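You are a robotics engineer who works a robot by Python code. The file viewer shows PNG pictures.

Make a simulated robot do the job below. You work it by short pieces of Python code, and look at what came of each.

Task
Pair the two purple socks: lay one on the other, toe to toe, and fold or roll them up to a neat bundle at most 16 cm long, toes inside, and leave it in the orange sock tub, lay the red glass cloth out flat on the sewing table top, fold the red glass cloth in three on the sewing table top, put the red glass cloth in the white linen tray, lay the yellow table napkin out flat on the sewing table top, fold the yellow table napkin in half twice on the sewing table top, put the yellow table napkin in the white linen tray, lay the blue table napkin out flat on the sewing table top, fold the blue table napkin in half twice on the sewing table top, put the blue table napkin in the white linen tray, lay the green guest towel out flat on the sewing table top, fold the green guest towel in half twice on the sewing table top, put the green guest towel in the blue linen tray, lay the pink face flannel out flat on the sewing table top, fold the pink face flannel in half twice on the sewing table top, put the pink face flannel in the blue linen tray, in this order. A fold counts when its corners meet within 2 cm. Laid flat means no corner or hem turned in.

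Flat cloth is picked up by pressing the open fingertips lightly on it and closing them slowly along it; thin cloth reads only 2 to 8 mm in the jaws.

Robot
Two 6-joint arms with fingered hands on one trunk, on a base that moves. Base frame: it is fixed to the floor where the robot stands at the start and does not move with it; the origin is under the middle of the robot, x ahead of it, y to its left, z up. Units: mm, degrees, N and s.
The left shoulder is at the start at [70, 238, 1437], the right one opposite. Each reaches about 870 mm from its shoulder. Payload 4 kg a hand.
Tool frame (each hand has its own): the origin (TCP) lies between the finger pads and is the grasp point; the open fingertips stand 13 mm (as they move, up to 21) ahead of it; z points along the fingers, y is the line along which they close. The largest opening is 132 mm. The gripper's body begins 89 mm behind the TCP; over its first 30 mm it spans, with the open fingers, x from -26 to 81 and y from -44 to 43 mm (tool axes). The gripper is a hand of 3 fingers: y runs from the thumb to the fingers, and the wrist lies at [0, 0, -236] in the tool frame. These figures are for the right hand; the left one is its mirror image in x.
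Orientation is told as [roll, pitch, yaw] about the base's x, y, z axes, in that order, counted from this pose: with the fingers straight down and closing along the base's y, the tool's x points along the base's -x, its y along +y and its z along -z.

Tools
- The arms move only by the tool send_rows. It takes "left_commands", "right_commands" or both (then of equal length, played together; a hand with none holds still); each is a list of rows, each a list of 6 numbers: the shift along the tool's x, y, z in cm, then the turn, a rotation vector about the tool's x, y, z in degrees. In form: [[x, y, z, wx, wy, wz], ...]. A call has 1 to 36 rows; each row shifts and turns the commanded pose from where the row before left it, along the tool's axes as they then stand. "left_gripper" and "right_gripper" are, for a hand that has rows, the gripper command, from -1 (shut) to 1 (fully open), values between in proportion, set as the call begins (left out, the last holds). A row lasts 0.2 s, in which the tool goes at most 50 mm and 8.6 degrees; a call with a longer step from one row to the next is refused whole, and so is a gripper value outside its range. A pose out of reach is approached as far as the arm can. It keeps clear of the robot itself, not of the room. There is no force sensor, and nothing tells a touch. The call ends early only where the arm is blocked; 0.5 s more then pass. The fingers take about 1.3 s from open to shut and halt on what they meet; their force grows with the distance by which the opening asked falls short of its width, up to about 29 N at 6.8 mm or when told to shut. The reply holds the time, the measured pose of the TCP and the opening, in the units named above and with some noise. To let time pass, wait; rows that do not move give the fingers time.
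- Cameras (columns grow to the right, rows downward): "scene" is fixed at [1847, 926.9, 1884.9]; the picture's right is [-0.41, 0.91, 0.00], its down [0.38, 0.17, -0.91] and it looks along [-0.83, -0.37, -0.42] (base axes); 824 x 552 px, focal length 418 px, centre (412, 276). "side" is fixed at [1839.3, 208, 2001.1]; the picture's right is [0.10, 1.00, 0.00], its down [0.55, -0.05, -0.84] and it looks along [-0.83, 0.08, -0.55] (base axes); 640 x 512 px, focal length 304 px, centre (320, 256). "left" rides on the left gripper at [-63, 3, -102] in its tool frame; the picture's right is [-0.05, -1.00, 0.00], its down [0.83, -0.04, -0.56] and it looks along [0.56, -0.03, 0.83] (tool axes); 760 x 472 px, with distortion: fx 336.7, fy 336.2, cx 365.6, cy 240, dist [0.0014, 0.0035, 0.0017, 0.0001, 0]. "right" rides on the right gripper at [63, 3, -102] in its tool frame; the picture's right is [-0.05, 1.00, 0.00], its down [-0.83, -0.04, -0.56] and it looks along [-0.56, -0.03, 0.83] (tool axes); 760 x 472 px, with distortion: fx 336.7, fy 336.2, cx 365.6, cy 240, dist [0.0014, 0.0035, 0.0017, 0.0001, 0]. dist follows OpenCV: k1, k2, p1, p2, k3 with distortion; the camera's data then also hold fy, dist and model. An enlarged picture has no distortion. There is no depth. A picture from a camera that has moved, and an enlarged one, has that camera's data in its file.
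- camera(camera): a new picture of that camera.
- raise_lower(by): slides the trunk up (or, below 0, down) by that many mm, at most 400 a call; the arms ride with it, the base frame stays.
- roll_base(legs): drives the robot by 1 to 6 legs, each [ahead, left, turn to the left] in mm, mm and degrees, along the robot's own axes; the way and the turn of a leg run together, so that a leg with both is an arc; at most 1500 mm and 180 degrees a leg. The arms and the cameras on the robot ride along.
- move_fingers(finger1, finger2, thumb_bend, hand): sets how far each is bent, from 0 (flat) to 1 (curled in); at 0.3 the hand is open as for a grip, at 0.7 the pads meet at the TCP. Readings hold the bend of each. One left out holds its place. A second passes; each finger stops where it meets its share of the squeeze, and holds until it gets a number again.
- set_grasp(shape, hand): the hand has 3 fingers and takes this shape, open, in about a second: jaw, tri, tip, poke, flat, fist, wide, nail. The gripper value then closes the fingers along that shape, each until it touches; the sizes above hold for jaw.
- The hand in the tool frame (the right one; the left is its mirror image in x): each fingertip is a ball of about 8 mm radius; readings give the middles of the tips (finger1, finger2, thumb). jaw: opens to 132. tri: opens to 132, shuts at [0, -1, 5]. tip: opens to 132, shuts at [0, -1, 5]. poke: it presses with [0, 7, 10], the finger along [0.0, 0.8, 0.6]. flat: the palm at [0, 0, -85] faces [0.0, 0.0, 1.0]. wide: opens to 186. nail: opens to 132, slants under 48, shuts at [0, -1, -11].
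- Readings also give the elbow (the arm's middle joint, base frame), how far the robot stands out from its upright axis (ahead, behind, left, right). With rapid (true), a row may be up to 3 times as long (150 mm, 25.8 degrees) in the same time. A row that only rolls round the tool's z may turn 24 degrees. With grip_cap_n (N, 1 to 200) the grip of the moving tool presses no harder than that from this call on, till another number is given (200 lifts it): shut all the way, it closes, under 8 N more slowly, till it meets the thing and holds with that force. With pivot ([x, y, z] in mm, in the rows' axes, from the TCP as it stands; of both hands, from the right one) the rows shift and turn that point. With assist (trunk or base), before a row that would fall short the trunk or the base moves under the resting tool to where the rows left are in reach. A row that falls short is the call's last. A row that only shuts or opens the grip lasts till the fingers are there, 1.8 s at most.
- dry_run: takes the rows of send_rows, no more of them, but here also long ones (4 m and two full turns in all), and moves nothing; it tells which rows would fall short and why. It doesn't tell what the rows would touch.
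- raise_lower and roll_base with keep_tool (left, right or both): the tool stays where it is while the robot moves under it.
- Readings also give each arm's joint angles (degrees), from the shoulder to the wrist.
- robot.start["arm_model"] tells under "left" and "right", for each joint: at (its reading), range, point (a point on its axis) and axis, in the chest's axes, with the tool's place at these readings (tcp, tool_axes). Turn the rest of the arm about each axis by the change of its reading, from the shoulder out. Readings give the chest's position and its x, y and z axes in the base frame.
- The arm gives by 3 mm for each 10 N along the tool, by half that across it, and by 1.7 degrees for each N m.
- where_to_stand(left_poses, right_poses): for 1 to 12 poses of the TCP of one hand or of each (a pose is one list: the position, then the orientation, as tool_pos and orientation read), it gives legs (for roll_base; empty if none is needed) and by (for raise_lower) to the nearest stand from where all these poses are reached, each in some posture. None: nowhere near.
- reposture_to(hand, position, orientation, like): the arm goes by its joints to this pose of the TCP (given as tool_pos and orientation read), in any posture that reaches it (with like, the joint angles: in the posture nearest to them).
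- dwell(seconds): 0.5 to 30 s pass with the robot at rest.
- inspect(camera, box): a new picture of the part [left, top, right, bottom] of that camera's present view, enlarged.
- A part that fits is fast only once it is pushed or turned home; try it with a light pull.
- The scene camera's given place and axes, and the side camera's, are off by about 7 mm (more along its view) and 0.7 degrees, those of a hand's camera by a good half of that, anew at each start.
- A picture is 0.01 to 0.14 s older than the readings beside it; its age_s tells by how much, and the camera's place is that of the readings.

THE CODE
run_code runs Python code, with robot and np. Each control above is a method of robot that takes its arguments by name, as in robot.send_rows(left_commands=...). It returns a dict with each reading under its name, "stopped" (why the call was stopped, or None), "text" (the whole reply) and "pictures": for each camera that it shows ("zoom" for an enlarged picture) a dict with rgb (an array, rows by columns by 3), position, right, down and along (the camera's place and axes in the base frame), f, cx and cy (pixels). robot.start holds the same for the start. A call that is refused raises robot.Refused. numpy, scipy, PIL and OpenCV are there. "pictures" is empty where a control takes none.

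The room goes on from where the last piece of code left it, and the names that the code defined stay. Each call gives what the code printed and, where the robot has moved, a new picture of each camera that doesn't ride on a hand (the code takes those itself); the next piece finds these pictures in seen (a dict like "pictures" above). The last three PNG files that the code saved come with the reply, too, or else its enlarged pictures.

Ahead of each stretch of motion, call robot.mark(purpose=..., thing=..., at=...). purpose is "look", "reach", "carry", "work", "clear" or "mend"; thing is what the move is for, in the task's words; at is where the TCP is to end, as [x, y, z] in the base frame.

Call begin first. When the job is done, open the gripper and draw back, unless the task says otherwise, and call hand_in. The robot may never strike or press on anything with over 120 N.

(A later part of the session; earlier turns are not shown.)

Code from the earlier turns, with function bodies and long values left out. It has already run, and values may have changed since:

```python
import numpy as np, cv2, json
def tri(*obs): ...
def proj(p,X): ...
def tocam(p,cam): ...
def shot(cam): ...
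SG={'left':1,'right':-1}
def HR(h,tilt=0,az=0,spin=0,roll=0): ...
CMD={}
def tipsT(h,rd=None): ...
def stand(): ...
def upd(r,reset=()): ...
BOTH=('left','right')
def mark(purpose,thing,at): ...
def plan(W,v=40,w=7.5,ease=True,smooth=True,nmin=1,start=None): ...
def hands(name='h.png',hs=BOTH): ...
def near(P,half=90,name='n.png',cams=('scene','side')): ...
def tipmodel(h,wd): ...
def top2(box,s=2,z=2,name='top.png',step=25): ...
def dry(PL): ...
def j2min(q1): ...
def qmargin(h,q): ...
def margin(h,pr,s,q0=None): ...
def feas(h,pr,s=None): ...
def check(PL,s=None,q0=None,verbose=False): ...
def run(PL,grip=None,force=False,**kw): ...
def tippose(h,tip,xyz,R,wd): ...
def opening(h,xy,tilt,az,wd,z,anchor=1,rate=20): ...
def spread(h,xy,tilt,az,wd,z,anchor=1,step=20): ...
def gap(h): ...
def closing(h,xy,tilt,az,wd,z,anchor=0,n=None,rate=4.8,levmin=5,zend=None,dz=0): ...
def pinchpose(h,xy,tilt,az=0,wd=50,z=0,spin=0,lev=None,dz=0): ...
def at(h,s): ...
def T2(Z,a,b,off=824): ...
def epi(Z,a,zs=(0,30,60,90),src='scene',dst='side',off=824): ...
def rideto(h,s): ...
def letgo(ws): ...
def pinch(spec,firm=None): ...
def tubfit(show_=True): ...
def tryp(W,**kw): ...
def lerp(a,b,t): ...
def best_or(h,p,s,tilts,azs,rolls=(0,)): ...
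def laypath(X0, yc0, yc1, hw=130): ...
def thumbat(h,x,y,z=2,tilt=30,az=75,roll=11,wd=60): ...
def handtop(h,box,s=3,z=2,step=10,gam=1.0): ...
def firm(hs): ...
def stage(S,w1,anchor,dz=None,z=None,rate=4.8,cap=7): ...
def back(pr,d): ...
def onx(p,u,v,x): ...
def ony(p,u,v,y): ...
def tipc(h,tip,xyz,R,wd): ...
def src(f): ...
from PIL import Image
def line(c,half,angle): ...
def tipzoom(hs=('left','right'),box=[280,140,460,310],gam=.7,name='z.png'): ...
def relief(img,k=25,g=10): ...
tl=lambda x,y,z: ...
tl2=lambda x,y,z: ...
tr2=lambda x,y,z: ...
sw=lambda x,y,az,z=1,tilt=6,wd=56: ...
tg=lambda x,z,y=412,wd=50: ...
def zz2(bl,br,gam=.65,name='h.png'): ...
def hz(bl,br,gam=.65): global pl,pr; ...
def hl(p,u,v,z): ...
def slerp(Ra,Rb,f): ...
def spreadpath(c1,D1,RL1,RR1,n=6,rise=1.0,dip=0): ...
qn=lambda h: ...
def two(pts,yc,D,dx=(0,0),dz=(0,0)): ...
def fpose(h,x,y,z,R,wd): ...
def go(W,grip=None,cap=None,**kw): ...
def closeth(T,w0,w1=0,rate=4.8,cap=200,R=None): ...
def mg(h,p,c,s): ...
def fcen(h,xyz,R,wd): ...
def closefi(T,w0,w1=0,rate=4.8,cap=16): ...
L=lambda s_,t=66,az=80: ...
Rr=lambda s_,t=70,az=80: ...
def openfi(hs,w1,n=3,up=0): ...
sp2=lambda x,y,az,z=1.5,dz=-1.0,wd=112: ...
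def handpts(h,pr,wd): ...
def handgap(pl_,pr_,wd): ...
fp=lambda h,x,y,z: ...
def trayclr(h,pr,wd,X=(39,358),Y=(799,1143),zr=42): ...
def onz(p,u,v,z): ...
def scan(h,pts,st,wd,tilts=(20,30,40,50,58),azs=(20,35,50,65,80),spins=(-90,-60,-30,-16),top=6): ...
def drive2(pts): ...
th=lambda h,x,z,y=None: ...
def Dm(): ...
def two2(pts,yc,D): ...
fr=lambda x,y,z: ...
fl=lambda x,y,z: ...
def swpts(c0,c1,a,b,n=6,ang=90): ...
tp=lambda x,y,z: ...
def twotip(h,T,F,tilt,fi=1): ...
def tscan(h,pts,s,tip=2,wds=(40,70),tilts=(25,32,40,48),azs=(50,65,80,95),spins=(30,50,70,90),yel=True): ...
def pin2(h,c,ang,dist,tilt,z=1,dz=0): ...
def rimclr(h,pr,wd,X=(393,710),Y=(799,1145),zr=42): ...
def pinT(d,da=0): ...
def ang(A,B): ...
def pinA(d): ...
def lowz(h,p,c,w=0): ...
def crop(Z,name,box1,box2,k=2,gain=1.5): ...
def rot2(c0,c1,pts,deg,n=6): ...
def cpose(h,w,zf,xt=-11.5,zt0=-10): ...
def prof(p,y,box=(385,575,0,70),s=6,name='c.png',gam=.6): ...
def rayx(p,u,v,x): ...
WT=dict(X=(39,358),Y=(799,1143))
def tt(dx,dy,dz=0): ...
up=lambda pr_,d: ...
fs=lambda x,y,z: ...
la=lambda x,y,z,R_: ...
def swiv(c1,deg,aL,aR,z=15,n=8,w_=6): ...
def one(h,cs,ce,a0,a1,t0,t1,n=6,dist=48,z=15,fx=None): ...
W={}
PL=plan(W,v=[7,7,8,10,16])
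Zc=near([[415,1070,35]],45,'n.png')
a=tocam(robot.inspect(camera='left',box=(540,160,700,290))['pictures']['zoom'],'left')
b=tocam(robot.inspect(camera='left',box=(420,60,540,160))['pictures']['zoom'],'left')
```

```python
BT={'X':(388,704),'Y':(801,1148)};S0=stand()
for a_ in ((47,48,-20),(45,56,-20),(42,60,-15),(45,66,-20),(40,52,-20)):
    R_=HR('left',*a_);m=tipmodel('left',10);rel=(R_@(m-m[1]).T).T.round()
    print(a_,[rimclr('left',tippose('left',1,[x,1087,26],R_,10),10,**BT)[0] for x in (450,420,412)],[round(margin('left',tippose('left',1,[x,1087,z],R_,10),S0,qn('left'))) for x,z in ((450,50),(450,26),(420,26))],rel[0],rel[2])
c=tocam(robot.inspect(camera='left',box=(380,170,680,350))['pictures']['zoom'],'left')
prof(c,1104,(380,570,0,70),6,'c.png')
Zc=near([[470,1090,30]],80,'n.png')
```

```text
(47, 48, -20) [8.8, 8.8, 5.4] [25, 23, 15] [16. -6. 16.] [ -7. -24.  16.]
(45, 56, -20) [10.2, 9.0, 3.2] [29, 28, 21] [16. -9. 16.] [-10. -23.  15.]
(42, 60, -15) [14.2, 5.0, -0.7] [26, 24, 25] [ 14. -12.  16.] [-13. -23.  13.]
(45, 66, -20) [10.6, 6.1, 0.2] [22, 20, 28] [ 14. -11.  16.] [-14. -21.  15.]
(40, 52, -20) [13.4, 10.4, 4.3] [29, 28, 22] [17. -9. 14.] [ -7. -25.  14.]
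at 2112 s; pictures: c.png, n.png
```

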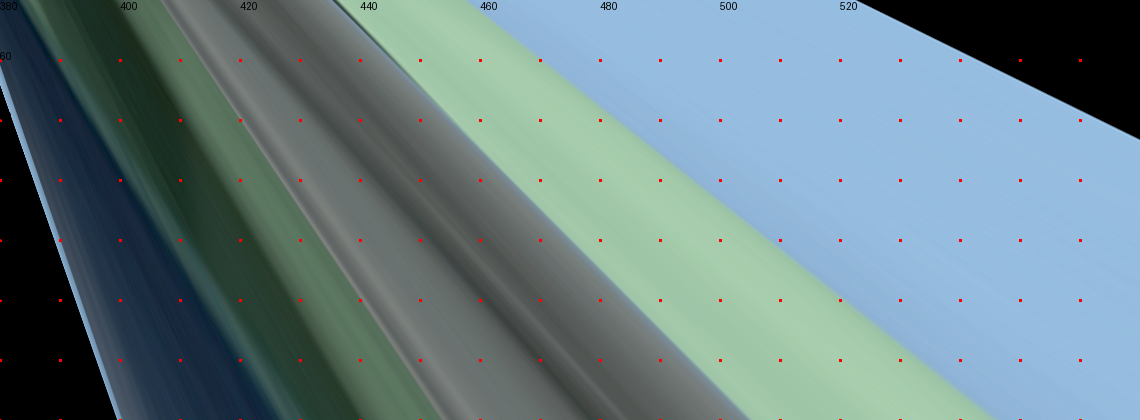

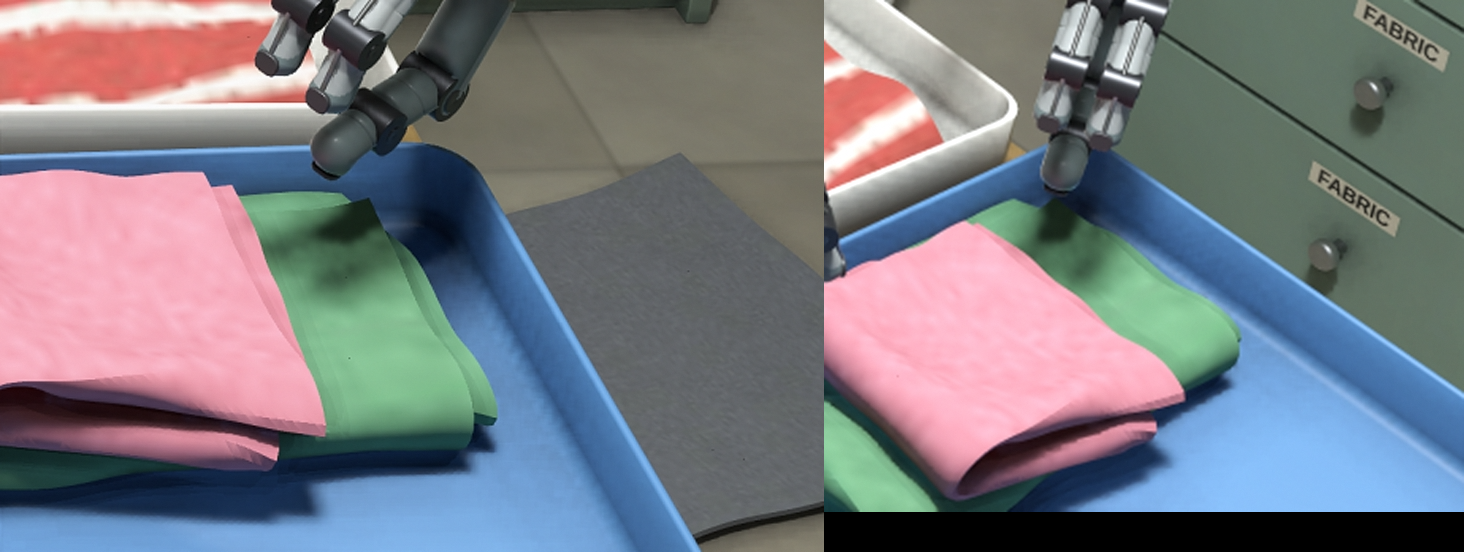

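```python
Rg=HR('left',45,54,-20);lg=lambda x,y,z:tippose('left',1,[x,y,z],Rg,10)
W={'left':[(np.array([440,1078,105.]),slerp(CMD['left'][1],Rg,.6)),lg(449,1089,62),lg(449,1088,40),lg(448,1088,26.5)]}
PL=plan(W,v=[25,22,14,7]);rc=min(rimclr('left',p,44 if i<7 else 10,**BT)[0] for i,p in enumerate(PL['left']));print(rc);assert rc>6
mark('mend','green guest towel: top corner',lg(424,1088,26.5)[0])
go(W,grip={'left':10},v=[25,22,14,7])
print(tipsT('left').round(0))
go({'left':[lg(424,1088,26.5)]},v=5)
print(tipsT('left').round(0))
Zc=near([[415,1085,35]],45,'n.png');P=hands('h0.png',('left',))
```

```text
9.8
[[ 466. 1079.   53.]
 [ 450. 1088.   36.]
 [ 440. 1064.   52.]]
[[ 441. 1078.   51.]
 [ 425. 1086.   35.]
 [ 415. 1062.   51.]]
at 2118 s; pictures: scene, side, n.png, h0.png
```

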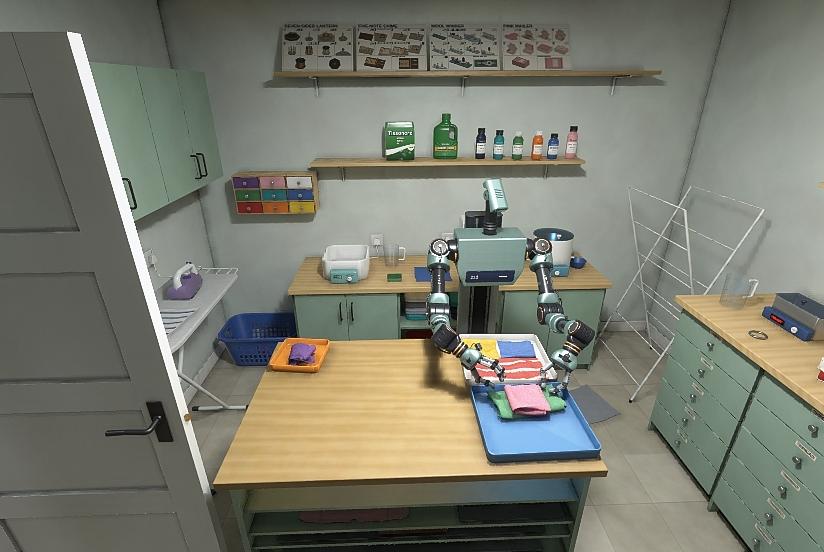

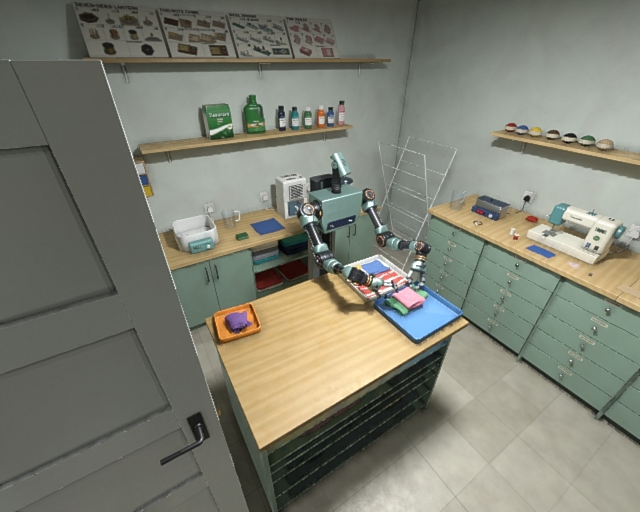

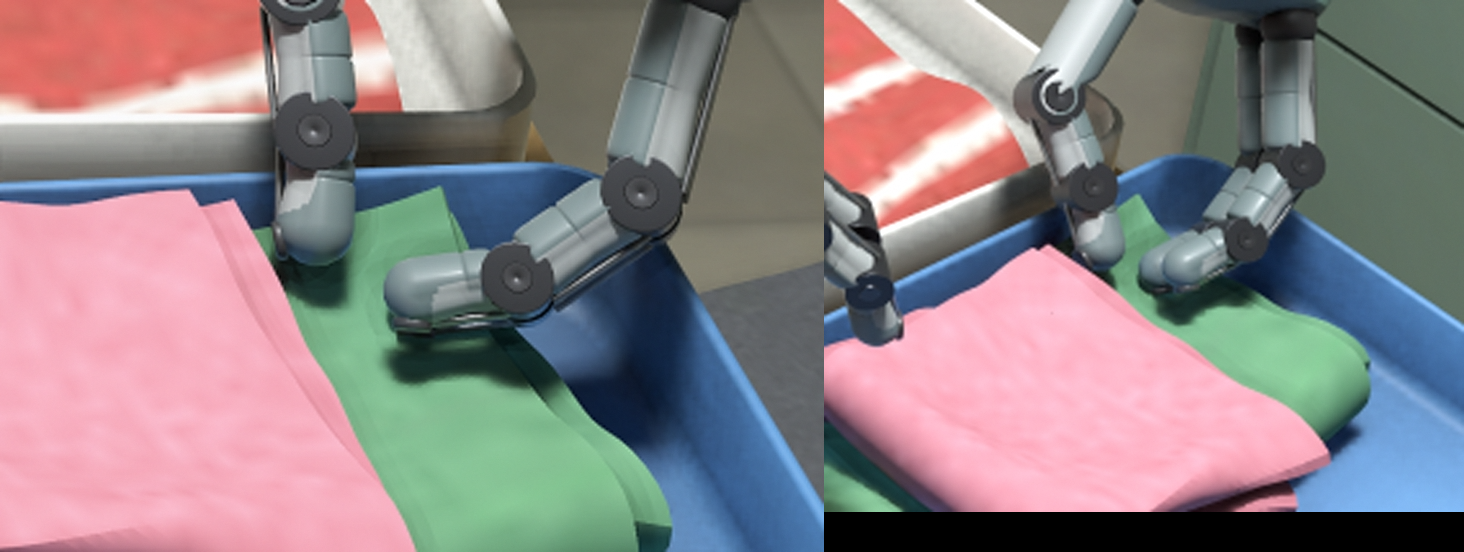

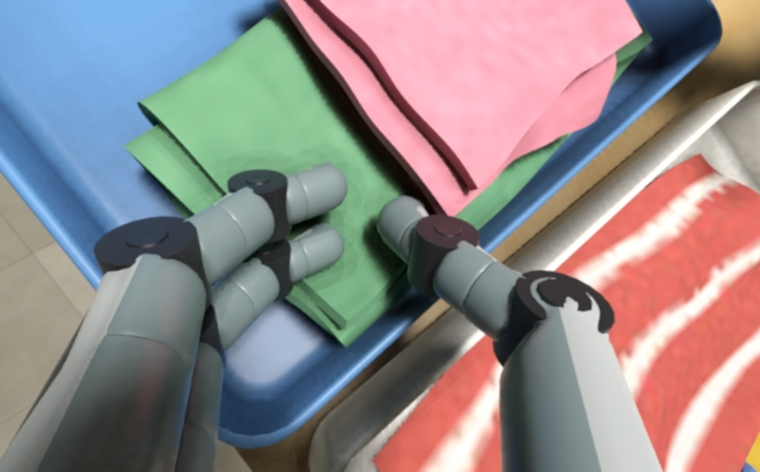

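```python
mark('clear','green guest towel',lg(430,1092,70)[0])
go({'left':[lg(424,1088,42),lg(430,1092,72)]},v=[7,15])
upd(robot.dwell(seconds=2),BOTH)
P=hands('h0.png',('left',));u,v_=proj(P['left'],np.array([398,1095,30.]))
a=tocam(robot.inspect(camera='left',box=(int(u-60),int(v_-45),int(u+60),int(v_+45)))['pictures']['zoom'],'left')
u,v_=proj(P['left'],np.array([410,1040,50.]))
b=tocam(robot.inspect(camera='left',box=(int(u-60),int(v_-45),int(u+60),int(v_+45)))['pictures']['zoom'],'left')
Image.fromarray(np.clip(255*(np.hstack([a['rgb'],b['rgb']])/255.)**.6,0,255).astype('uint8')).save('h.png')
Zc=near([[405,1075,35]],45,'n.png')
```

```text
at 2122 s; pictures: scene, side, h0.png, h.png, n.png
```

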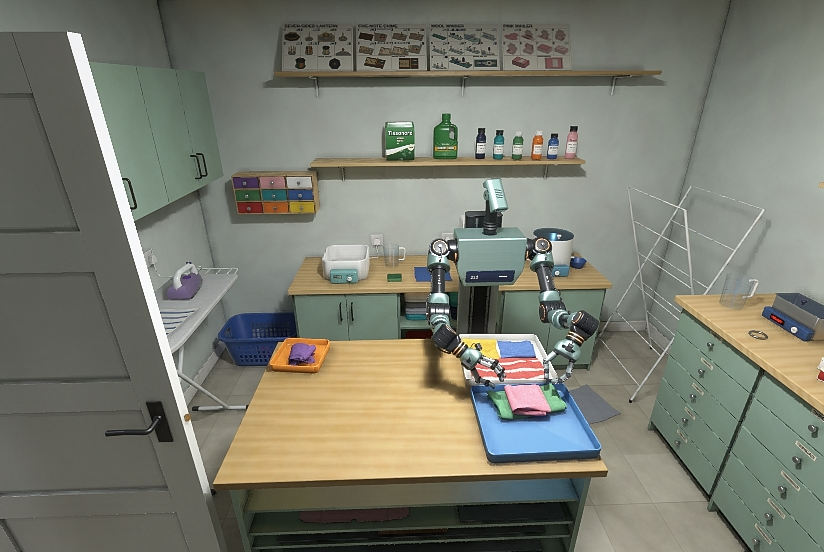

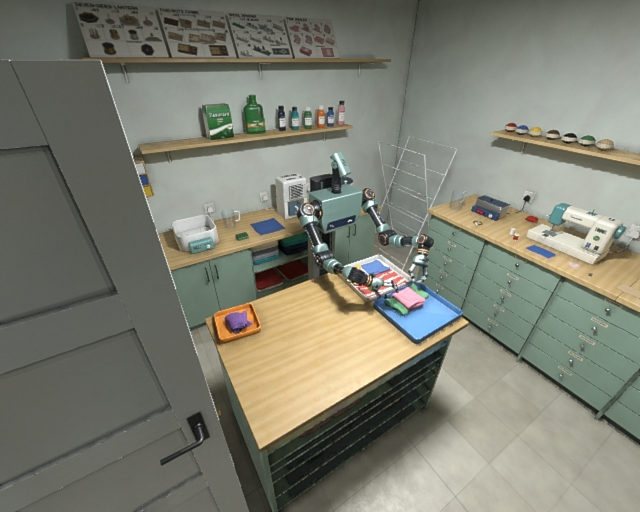

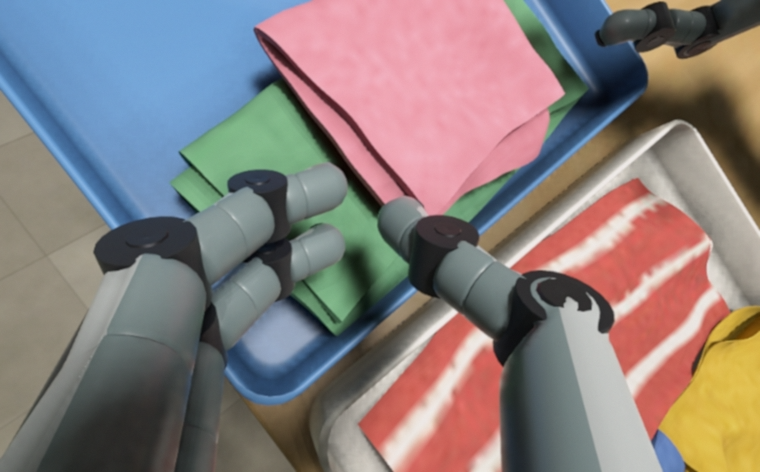

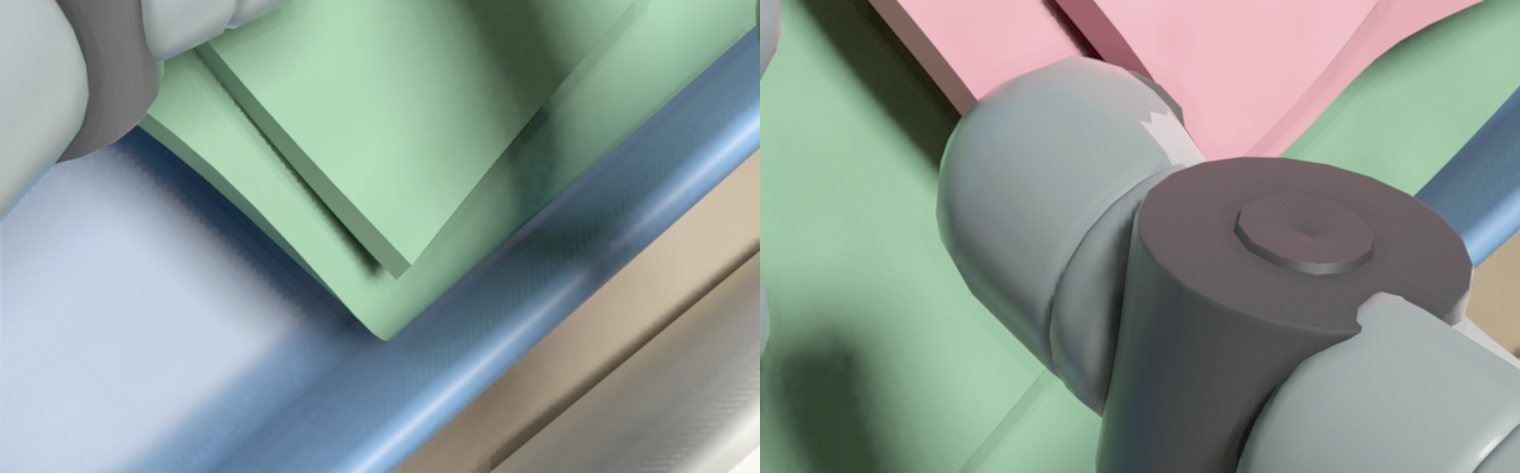

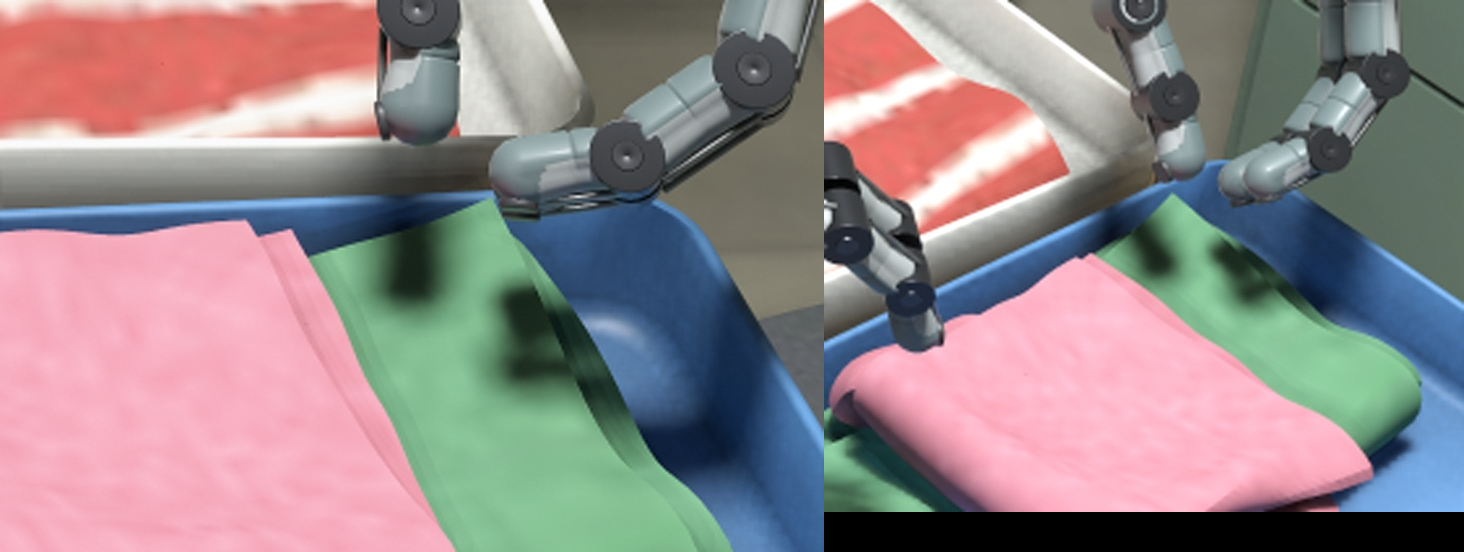

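```python
print('green c4',tri((a,413,265),(Zc['scene'],497,198),(Zc['side'],1172-824,195)),T2(Zc,(497,198),(1172,195)))
print('c3',[onz(a,387,340,z).round() for z in (15,22,30,36)],a['position'])
print('rim',[onz(a,u,v,42).round() for u,v in ((450,400),(700,190))])
print('pink c4',T2(Zc,(247,221),(1084,256)),'c3',T2(Zc,(291,230),(1093,254)))
top2((350,770,740,1180),2,40,'t.png',25)
```

```text
green c4 (array([ 397.9, 1096.7,   51.4]), [0.7, 1.6, 1.4]) (array([ 394.5, 1099.4,   48.3]), [1.0, 1.0])
c3 [array([ 387., 1099.,   15.]), array([ 388., 1099.,   22.]), array([ 390., 1100.,   30.]), array([ 392., 1101.,   36.])] [ 428.8 1115.4  202.5]
rim [array([ 385., 1100.,   42.]), array([ 385., 1069.,   42.])]
pink c4 (array([ 413.5, 1032.9,   60.3]), [0.0, 0.0]) c3 (array([ 406.7, 1046.3,   51.3]), [0.5, 0.5])
at 2122 s; pictures: t.png
```

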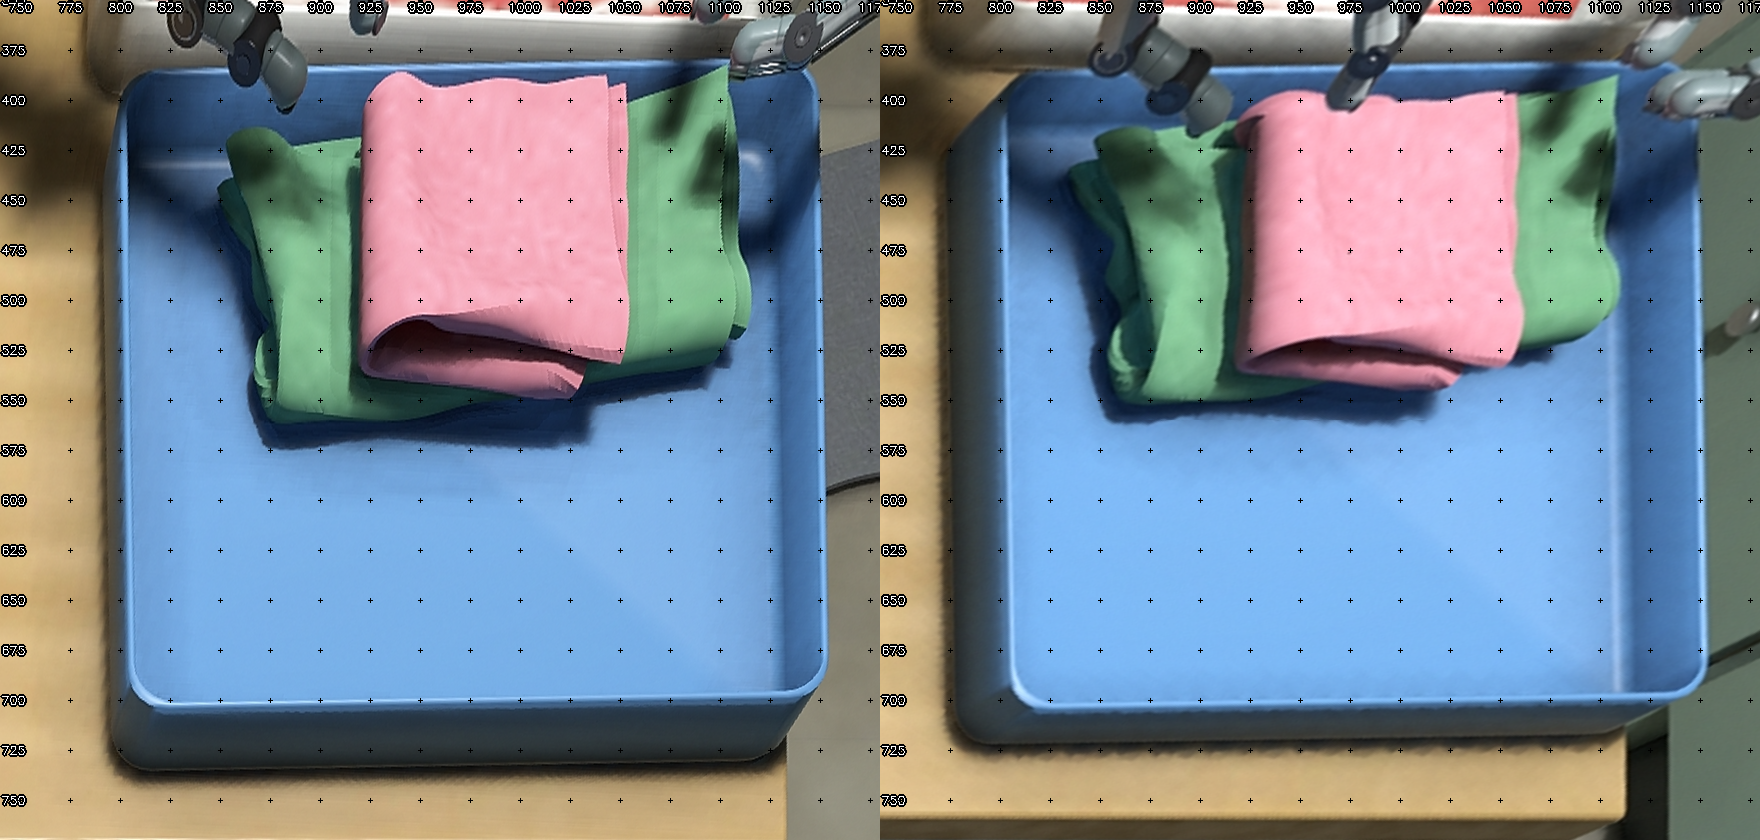

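```python
S0=stand()
def camat(pr_):
    p,R=pr_;o=p+R@np.array([-63,3,-102.]);return o,R@np.array([-.05,-1,0]),R@np.array([.83,-.04,-.56]),R@np.array([.56,-.03,.83])
for p,a_ in (((395,1150,85),(70,80,-75)),((385,1160,85),(75,80,-60)),((400,1165,75),(80,85,-30)),((410,1180,70),(85,85,-10)),((380,1170,70),(80,75,-45))):
    pr_=(np.array(p,float),HR('left',*a_));o,r_,d_,l_=camat(pr_)
    uv=[(int(366+337*((np.array(q)-o)@r_)/((np.array(q)-o)@l_)),int(240+337*((np.array(q)-o)@d_)/((np.array(q)-o)@l_))) for q in ((392,1100,25),(450,1100,25),(410,1046,48))]
    print(p,a_,round(margin('left',pr_,S0,qn('left'))),rimclr('left',pr_,40,**BT),o.round(),uv)
```

```text
(395, 1150, 85) (70, 80, -75) 15 (3.4, 38.4) [ 440. 1251.  132.] [(299, 194), (272, 78), (368, 138)]
(385, 1160, 85) (75, 80, -60) 16 (7.6, 37.6) [ 424. 1259.  139.] [(302, 192), (248, 91), (354, 125)]
(400, 1165, 75) (80, 85, -30) -33 (6.9, 36.8) [ 426. 1259.  145.] [(350, 219), (262, 165), (361, 136)]
(410, 1180, 70) (85, 85, -10) -64 (19.7, 42.9) [ 415. 1277.  140.] [(390, 215), (300, 193), (378, 141)]
(380, 1170, 70) (80, 75, -45) 15 (11.8, 25.0) [ 401. 1272.  129.] [(332, 195), (266, 113), (369, 128)]
at 2122 s; pictures: none, as the robot has not moved
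```

```python
pr_=(np.array([368,1172,98.]),HR('left',80,78,-42))
W={'left':[(np.array([405,1120,108.]),slerp(CMD['left'][1],pr_[1],.45)),pr_]}
PL=plan(W,v=22);print([rimclr('left',p,80,**BT)[0] for p in PL['left']],[rimclr('left',p,80,**WT)[0] for p in PL['left']],margin('left',pr_,S0,qn('left')))
assert min(min(rimclr('left',p,80,**BT)[0],rimclr('left',p,80,**WT)[0]) for p in PL['left'])>10
mark('clear','green guest towel and pink face flannel',pr_[0])
go(W,grip={'left':80},v=22)
P=hands('h0.png',('left',));u,v_=proj(P['left'],np.array([440,1095,30.]))
c=tocam(robot.inspect(camera='left',box=(int(u-130),int(v_-110),int(u+130),int(v_+100)))['pictures']['zoom'],'left')
Image.fromarray(np.clip(255*(c['rgb']/255.)**.6,0,255).astype('uint8')).save('h.png')
prof(c,1102,(375,550,0,80),7,'c.png')
```

```text
[27.4, 25.1, 22.5, 19.2, 18.1, 20.3, 22.3] [66.5, 73.1, 68.2, 58.9, 50.2, 43.1, 41.1] 22.291945717895004
at 2124 s; pictures: scene, side, h0.png, h.png, c.png
```

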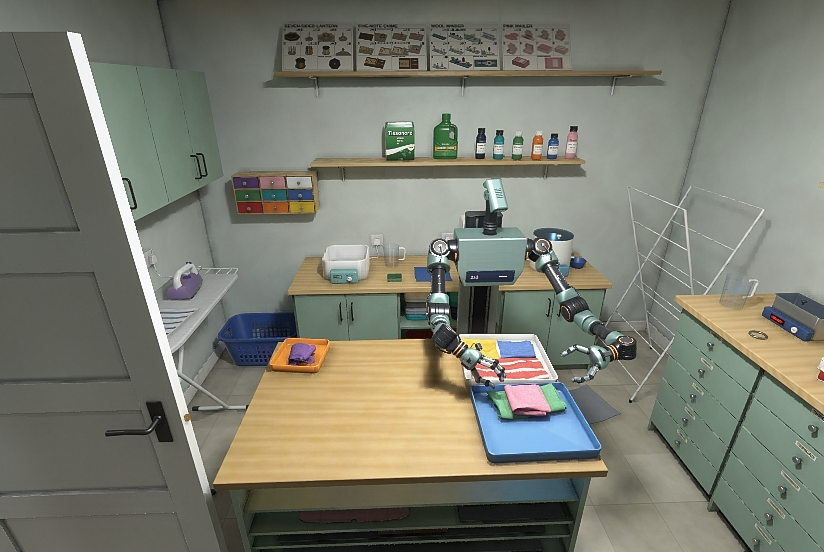

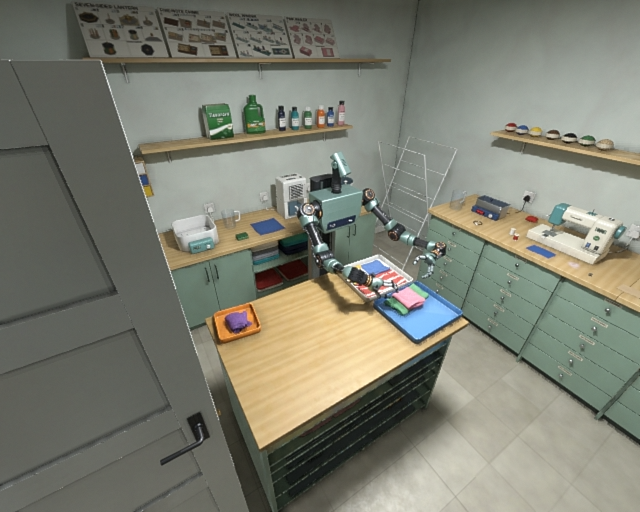

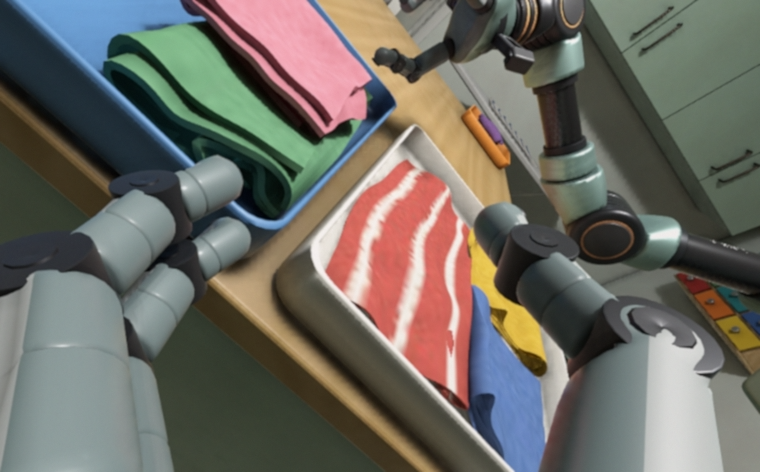

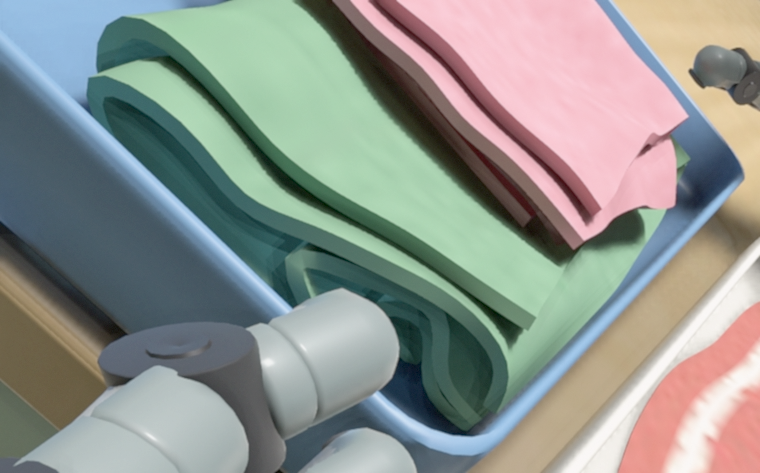

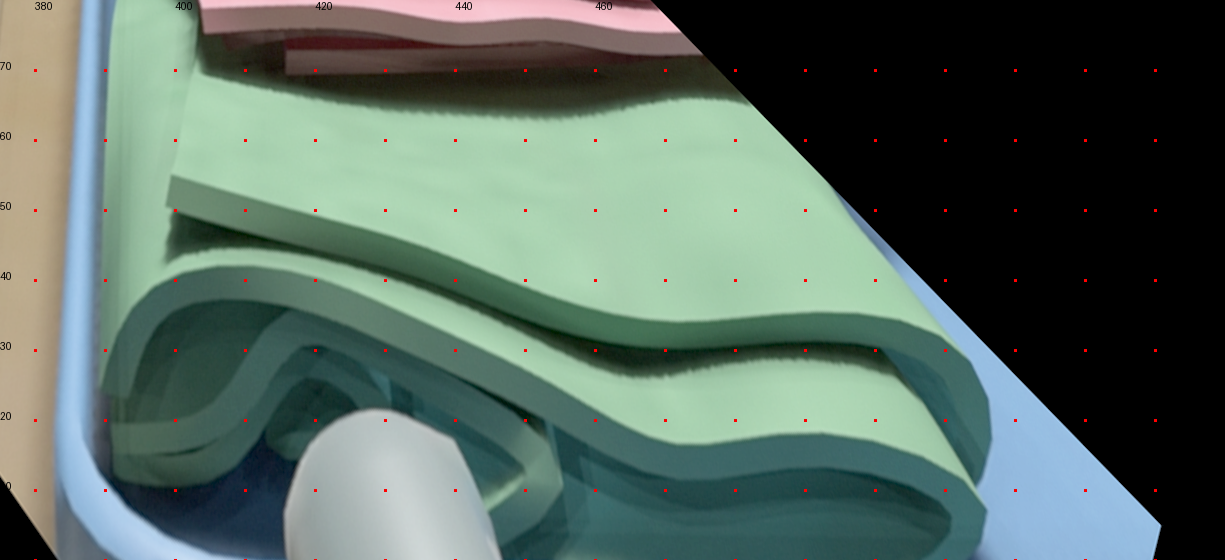

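```python
u,v_=proj(P['left'],np.array([412,1042,48.]))
d=tocam(robot.inspect(camera='left',box=(int(u-45),int(v_-35),int(u+45),int(v_+35)))['pictures']['zoom'],'left')
u,v_=proj(shot('right'),np.array([412,1042,48.]));print(u,v_)
Image.fromarray(np.clip(255*(d['rgb']/255.)**.5,0,255).astype('uint8')).save('h.png')
Zc=near([[412,1040,50]],35,'n.png');P2=hands('h0.png',('right',))
```

```text
356.0970083048509 -82.75286171907527
at 2124 s; pictures: h.png, n.png, h0.png
```

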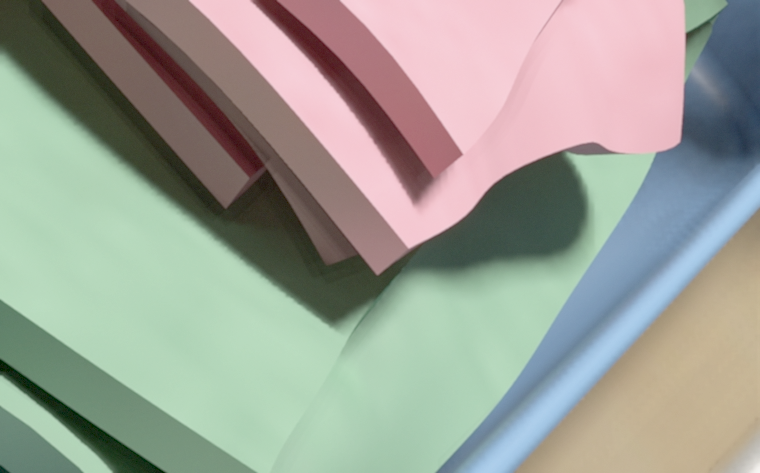

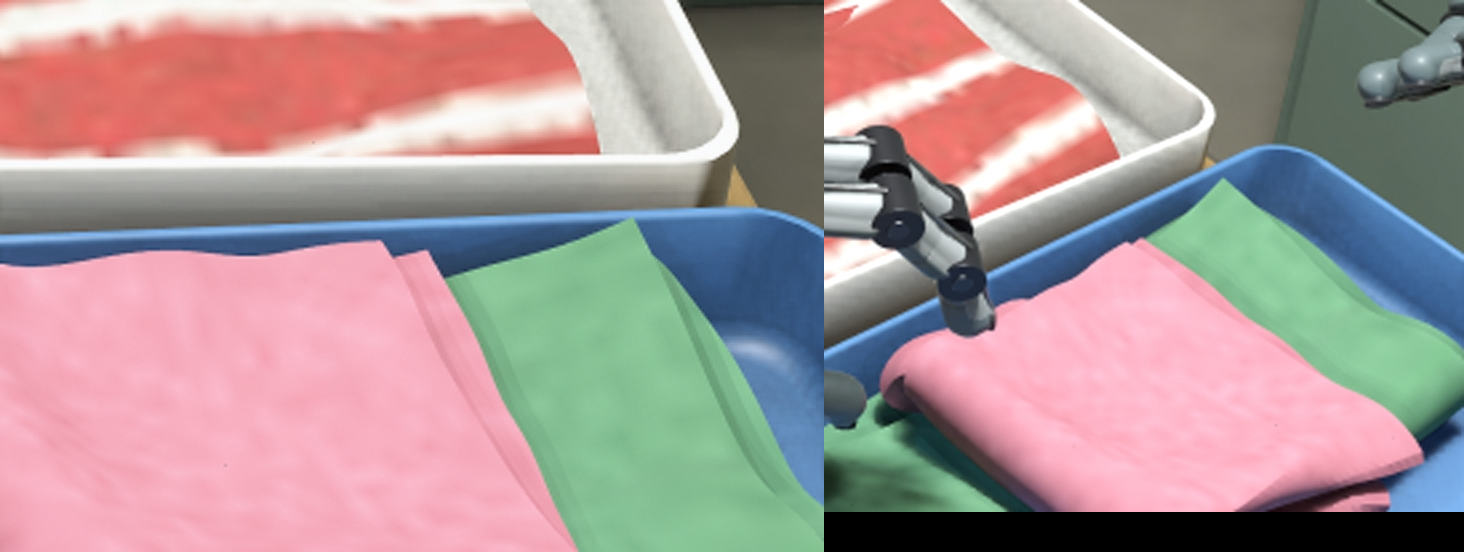

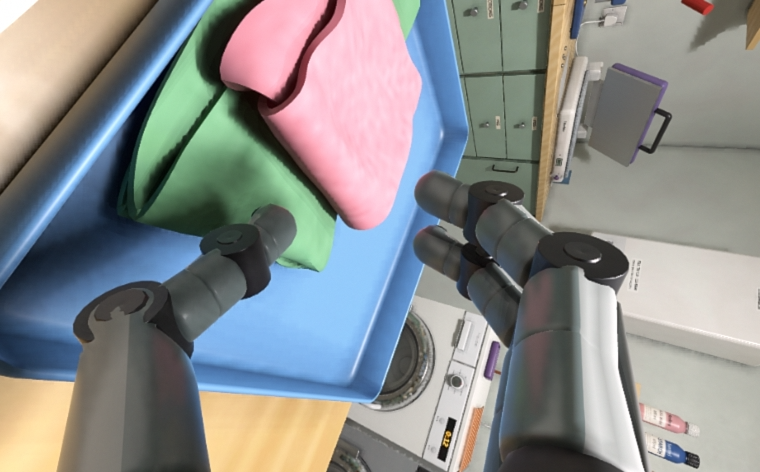

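```python
k4=tri((d,462,155),(Zc['scene'],381,240),(Zc['side'],1130-824,241));k3=tri((d,410,248),(Zc['scene'],427,250),(Zc['side'],1141-824,239));print(k4,k3)
print('c2 underside',[onz(d,327,265,z).round(1) for z in (38,41,44)])
print('c1 top',[onz(d,250,179,z).round(1) for z in (38,41,44)], 'c1 under',[onz(d,226,208,z).round(1) for z in (34,37,40)])
print('green top near there', [onz(d,335,326,z).round(1) for z in (34,38)])
```

```text
(array([ 411.6, 1033.8,   58.2]), [1.2, 0.9, 0.5]) (array([ 407.8, 1045.5,   51.9]), [1.2, 1.0, 1.1])
c2 underside [array([ 414.7, 1036.2,   38. ]), array([ 414.1, 1041.8,   41. ]), array([ 413.4, 1047.5,   44. ])]
c1 top [array([ 426.6, 1036. ,   38. ]), array([ 425.7, 1041.7,   41. ]), array([ 424.7, 1047.4,   44. ])] c1 under [array([ 426.3, 1037.1,   34. ]), array([ 425.4, 1042.6,   37. ]), array([ 424.5, 1048. ,   40. ])]
green top near there [array([ 409.6, 1036.8,   34. ]), array([ 409. , 1044.1,   38. ])]
at 2124 s; pictures: none, as the robot has not moved
```

```python
Rg=HR('left',50,56,-20);lc=lambda x,y,z:tipc('left',1,[x,y,z],Rg,10)
BT={'X':(385,702),'Y':(803,1150)}
print([round(margin('left',lc(x,1024,58),S0,qn('left'))) for x in (390,412)],[rimclr('left',lc(x,1024,58),10,**BT) for x in (392,400,412)])
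W={'left':[(np.array([368,1090,112.]),slerp(CMD['left'][1],Rg,.6)),lc(390,1026,80),lc(393,1024,60),lc(398,1024,57.5)]}
PL=plan(W,v=[28,22,10,6]);rc=[min(rimclr('left',p,80 if i<3 else 40 if i<5 else 10,**BT)[0],rimclr('left',p,80 if i<3 else 40 if i<5 else 10,**WT)[0]) for i,p in enumerate(PL['left'])];print(rc)
hg=min(handgap(p,CMD['right'],44) for p in PL['left']);print(hg);assert min(rc)>4 and hg>15
mark('mend','pink face flannel: square the corners',lc(411,1024,57.5)[0])
go(W,grip={'left':10},v=[28,22,10,6])
print(tipsT('left').round(0))
go({'left':[lc(411,1024,57.5)]},v=4)
print(tipsT('left').round(0))
Zc=near([[412,1040,50]],35,'n.png');P=hands('h0.png',('left',))
```

```text
[13, 18] [(6.5, 49.0), (10.0, 49.0), (18.8, 49.0)]
[14.9, 17.7, 24.9, 36.0, 34.9, 37.5, 31.8, 22.3, 12.8, 7.8, 8.4]
103.444129778154
[[ 414. 1017.   75.]
 [ 399. 1023.   58.]
 [ 389. 1002.   73.]]
[[ 425. 1017.   75.]
 [ 411. 1023.   59.]
 [ 400. 1002.   74.]]
at 2128 s; pictures: scene, side, n.png, h0.png
```

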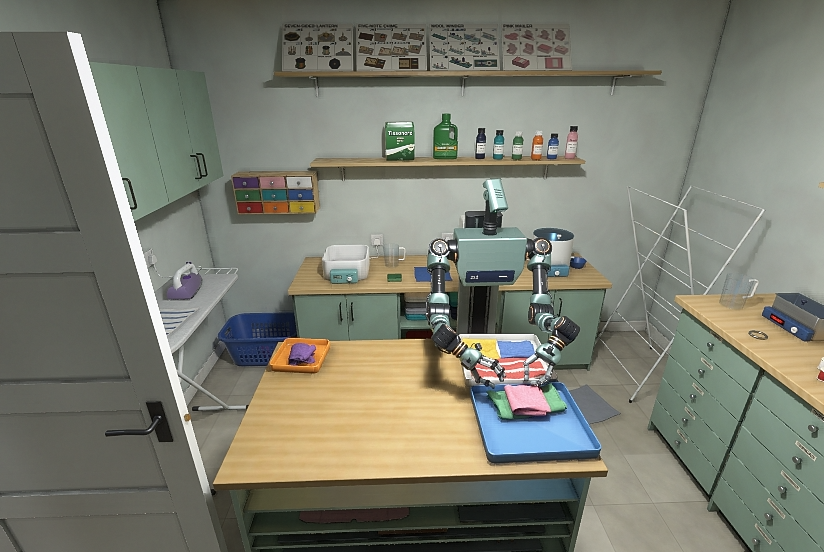

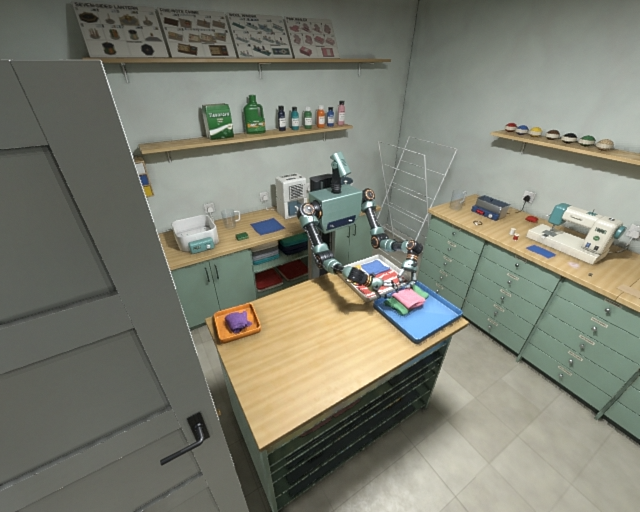

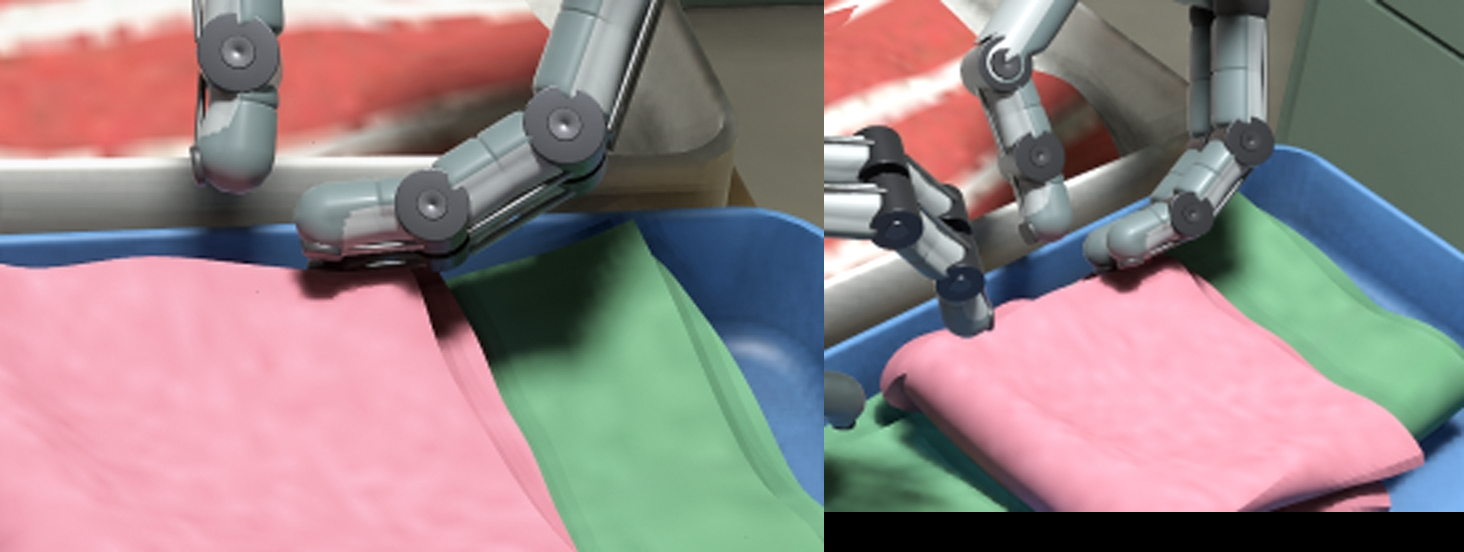

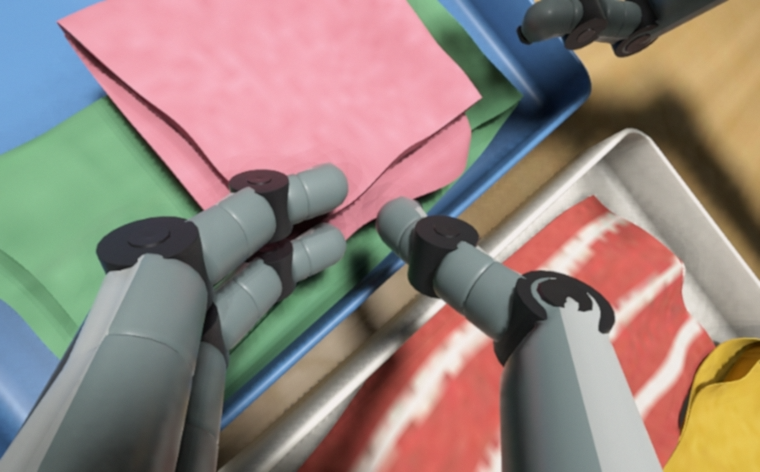

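```python
mark('clear','pink face flannel',lc(385,1050,100)[0])
go({'left':[lc(404,1024,66),lc(392,1060,100)]},v=[6,15])
upd(robot.dwell(seconds=1),BOTH)
Zc=near([[412,1040,50]],35,'n.png');P=hands('h0.png',('left',))
u,v_=proj(P['left'],np.array([414,1042,48.]));print(u,v_)
d=tocam(robot.inspect(camera='left',box=(int(u-50),int(v_-40),int(u+50),int(v_+40)))['pictures']['zoom'],'left')
Image.fromarray(np.clip(255*(d['rgb']/255.)**.5,0,255).astype('uint8')).save('h.png')
```

```text
305.13567188942943 215.15395239453426
at 2131 s; pictures: scene, side, n.png, h0.png, h.png
```

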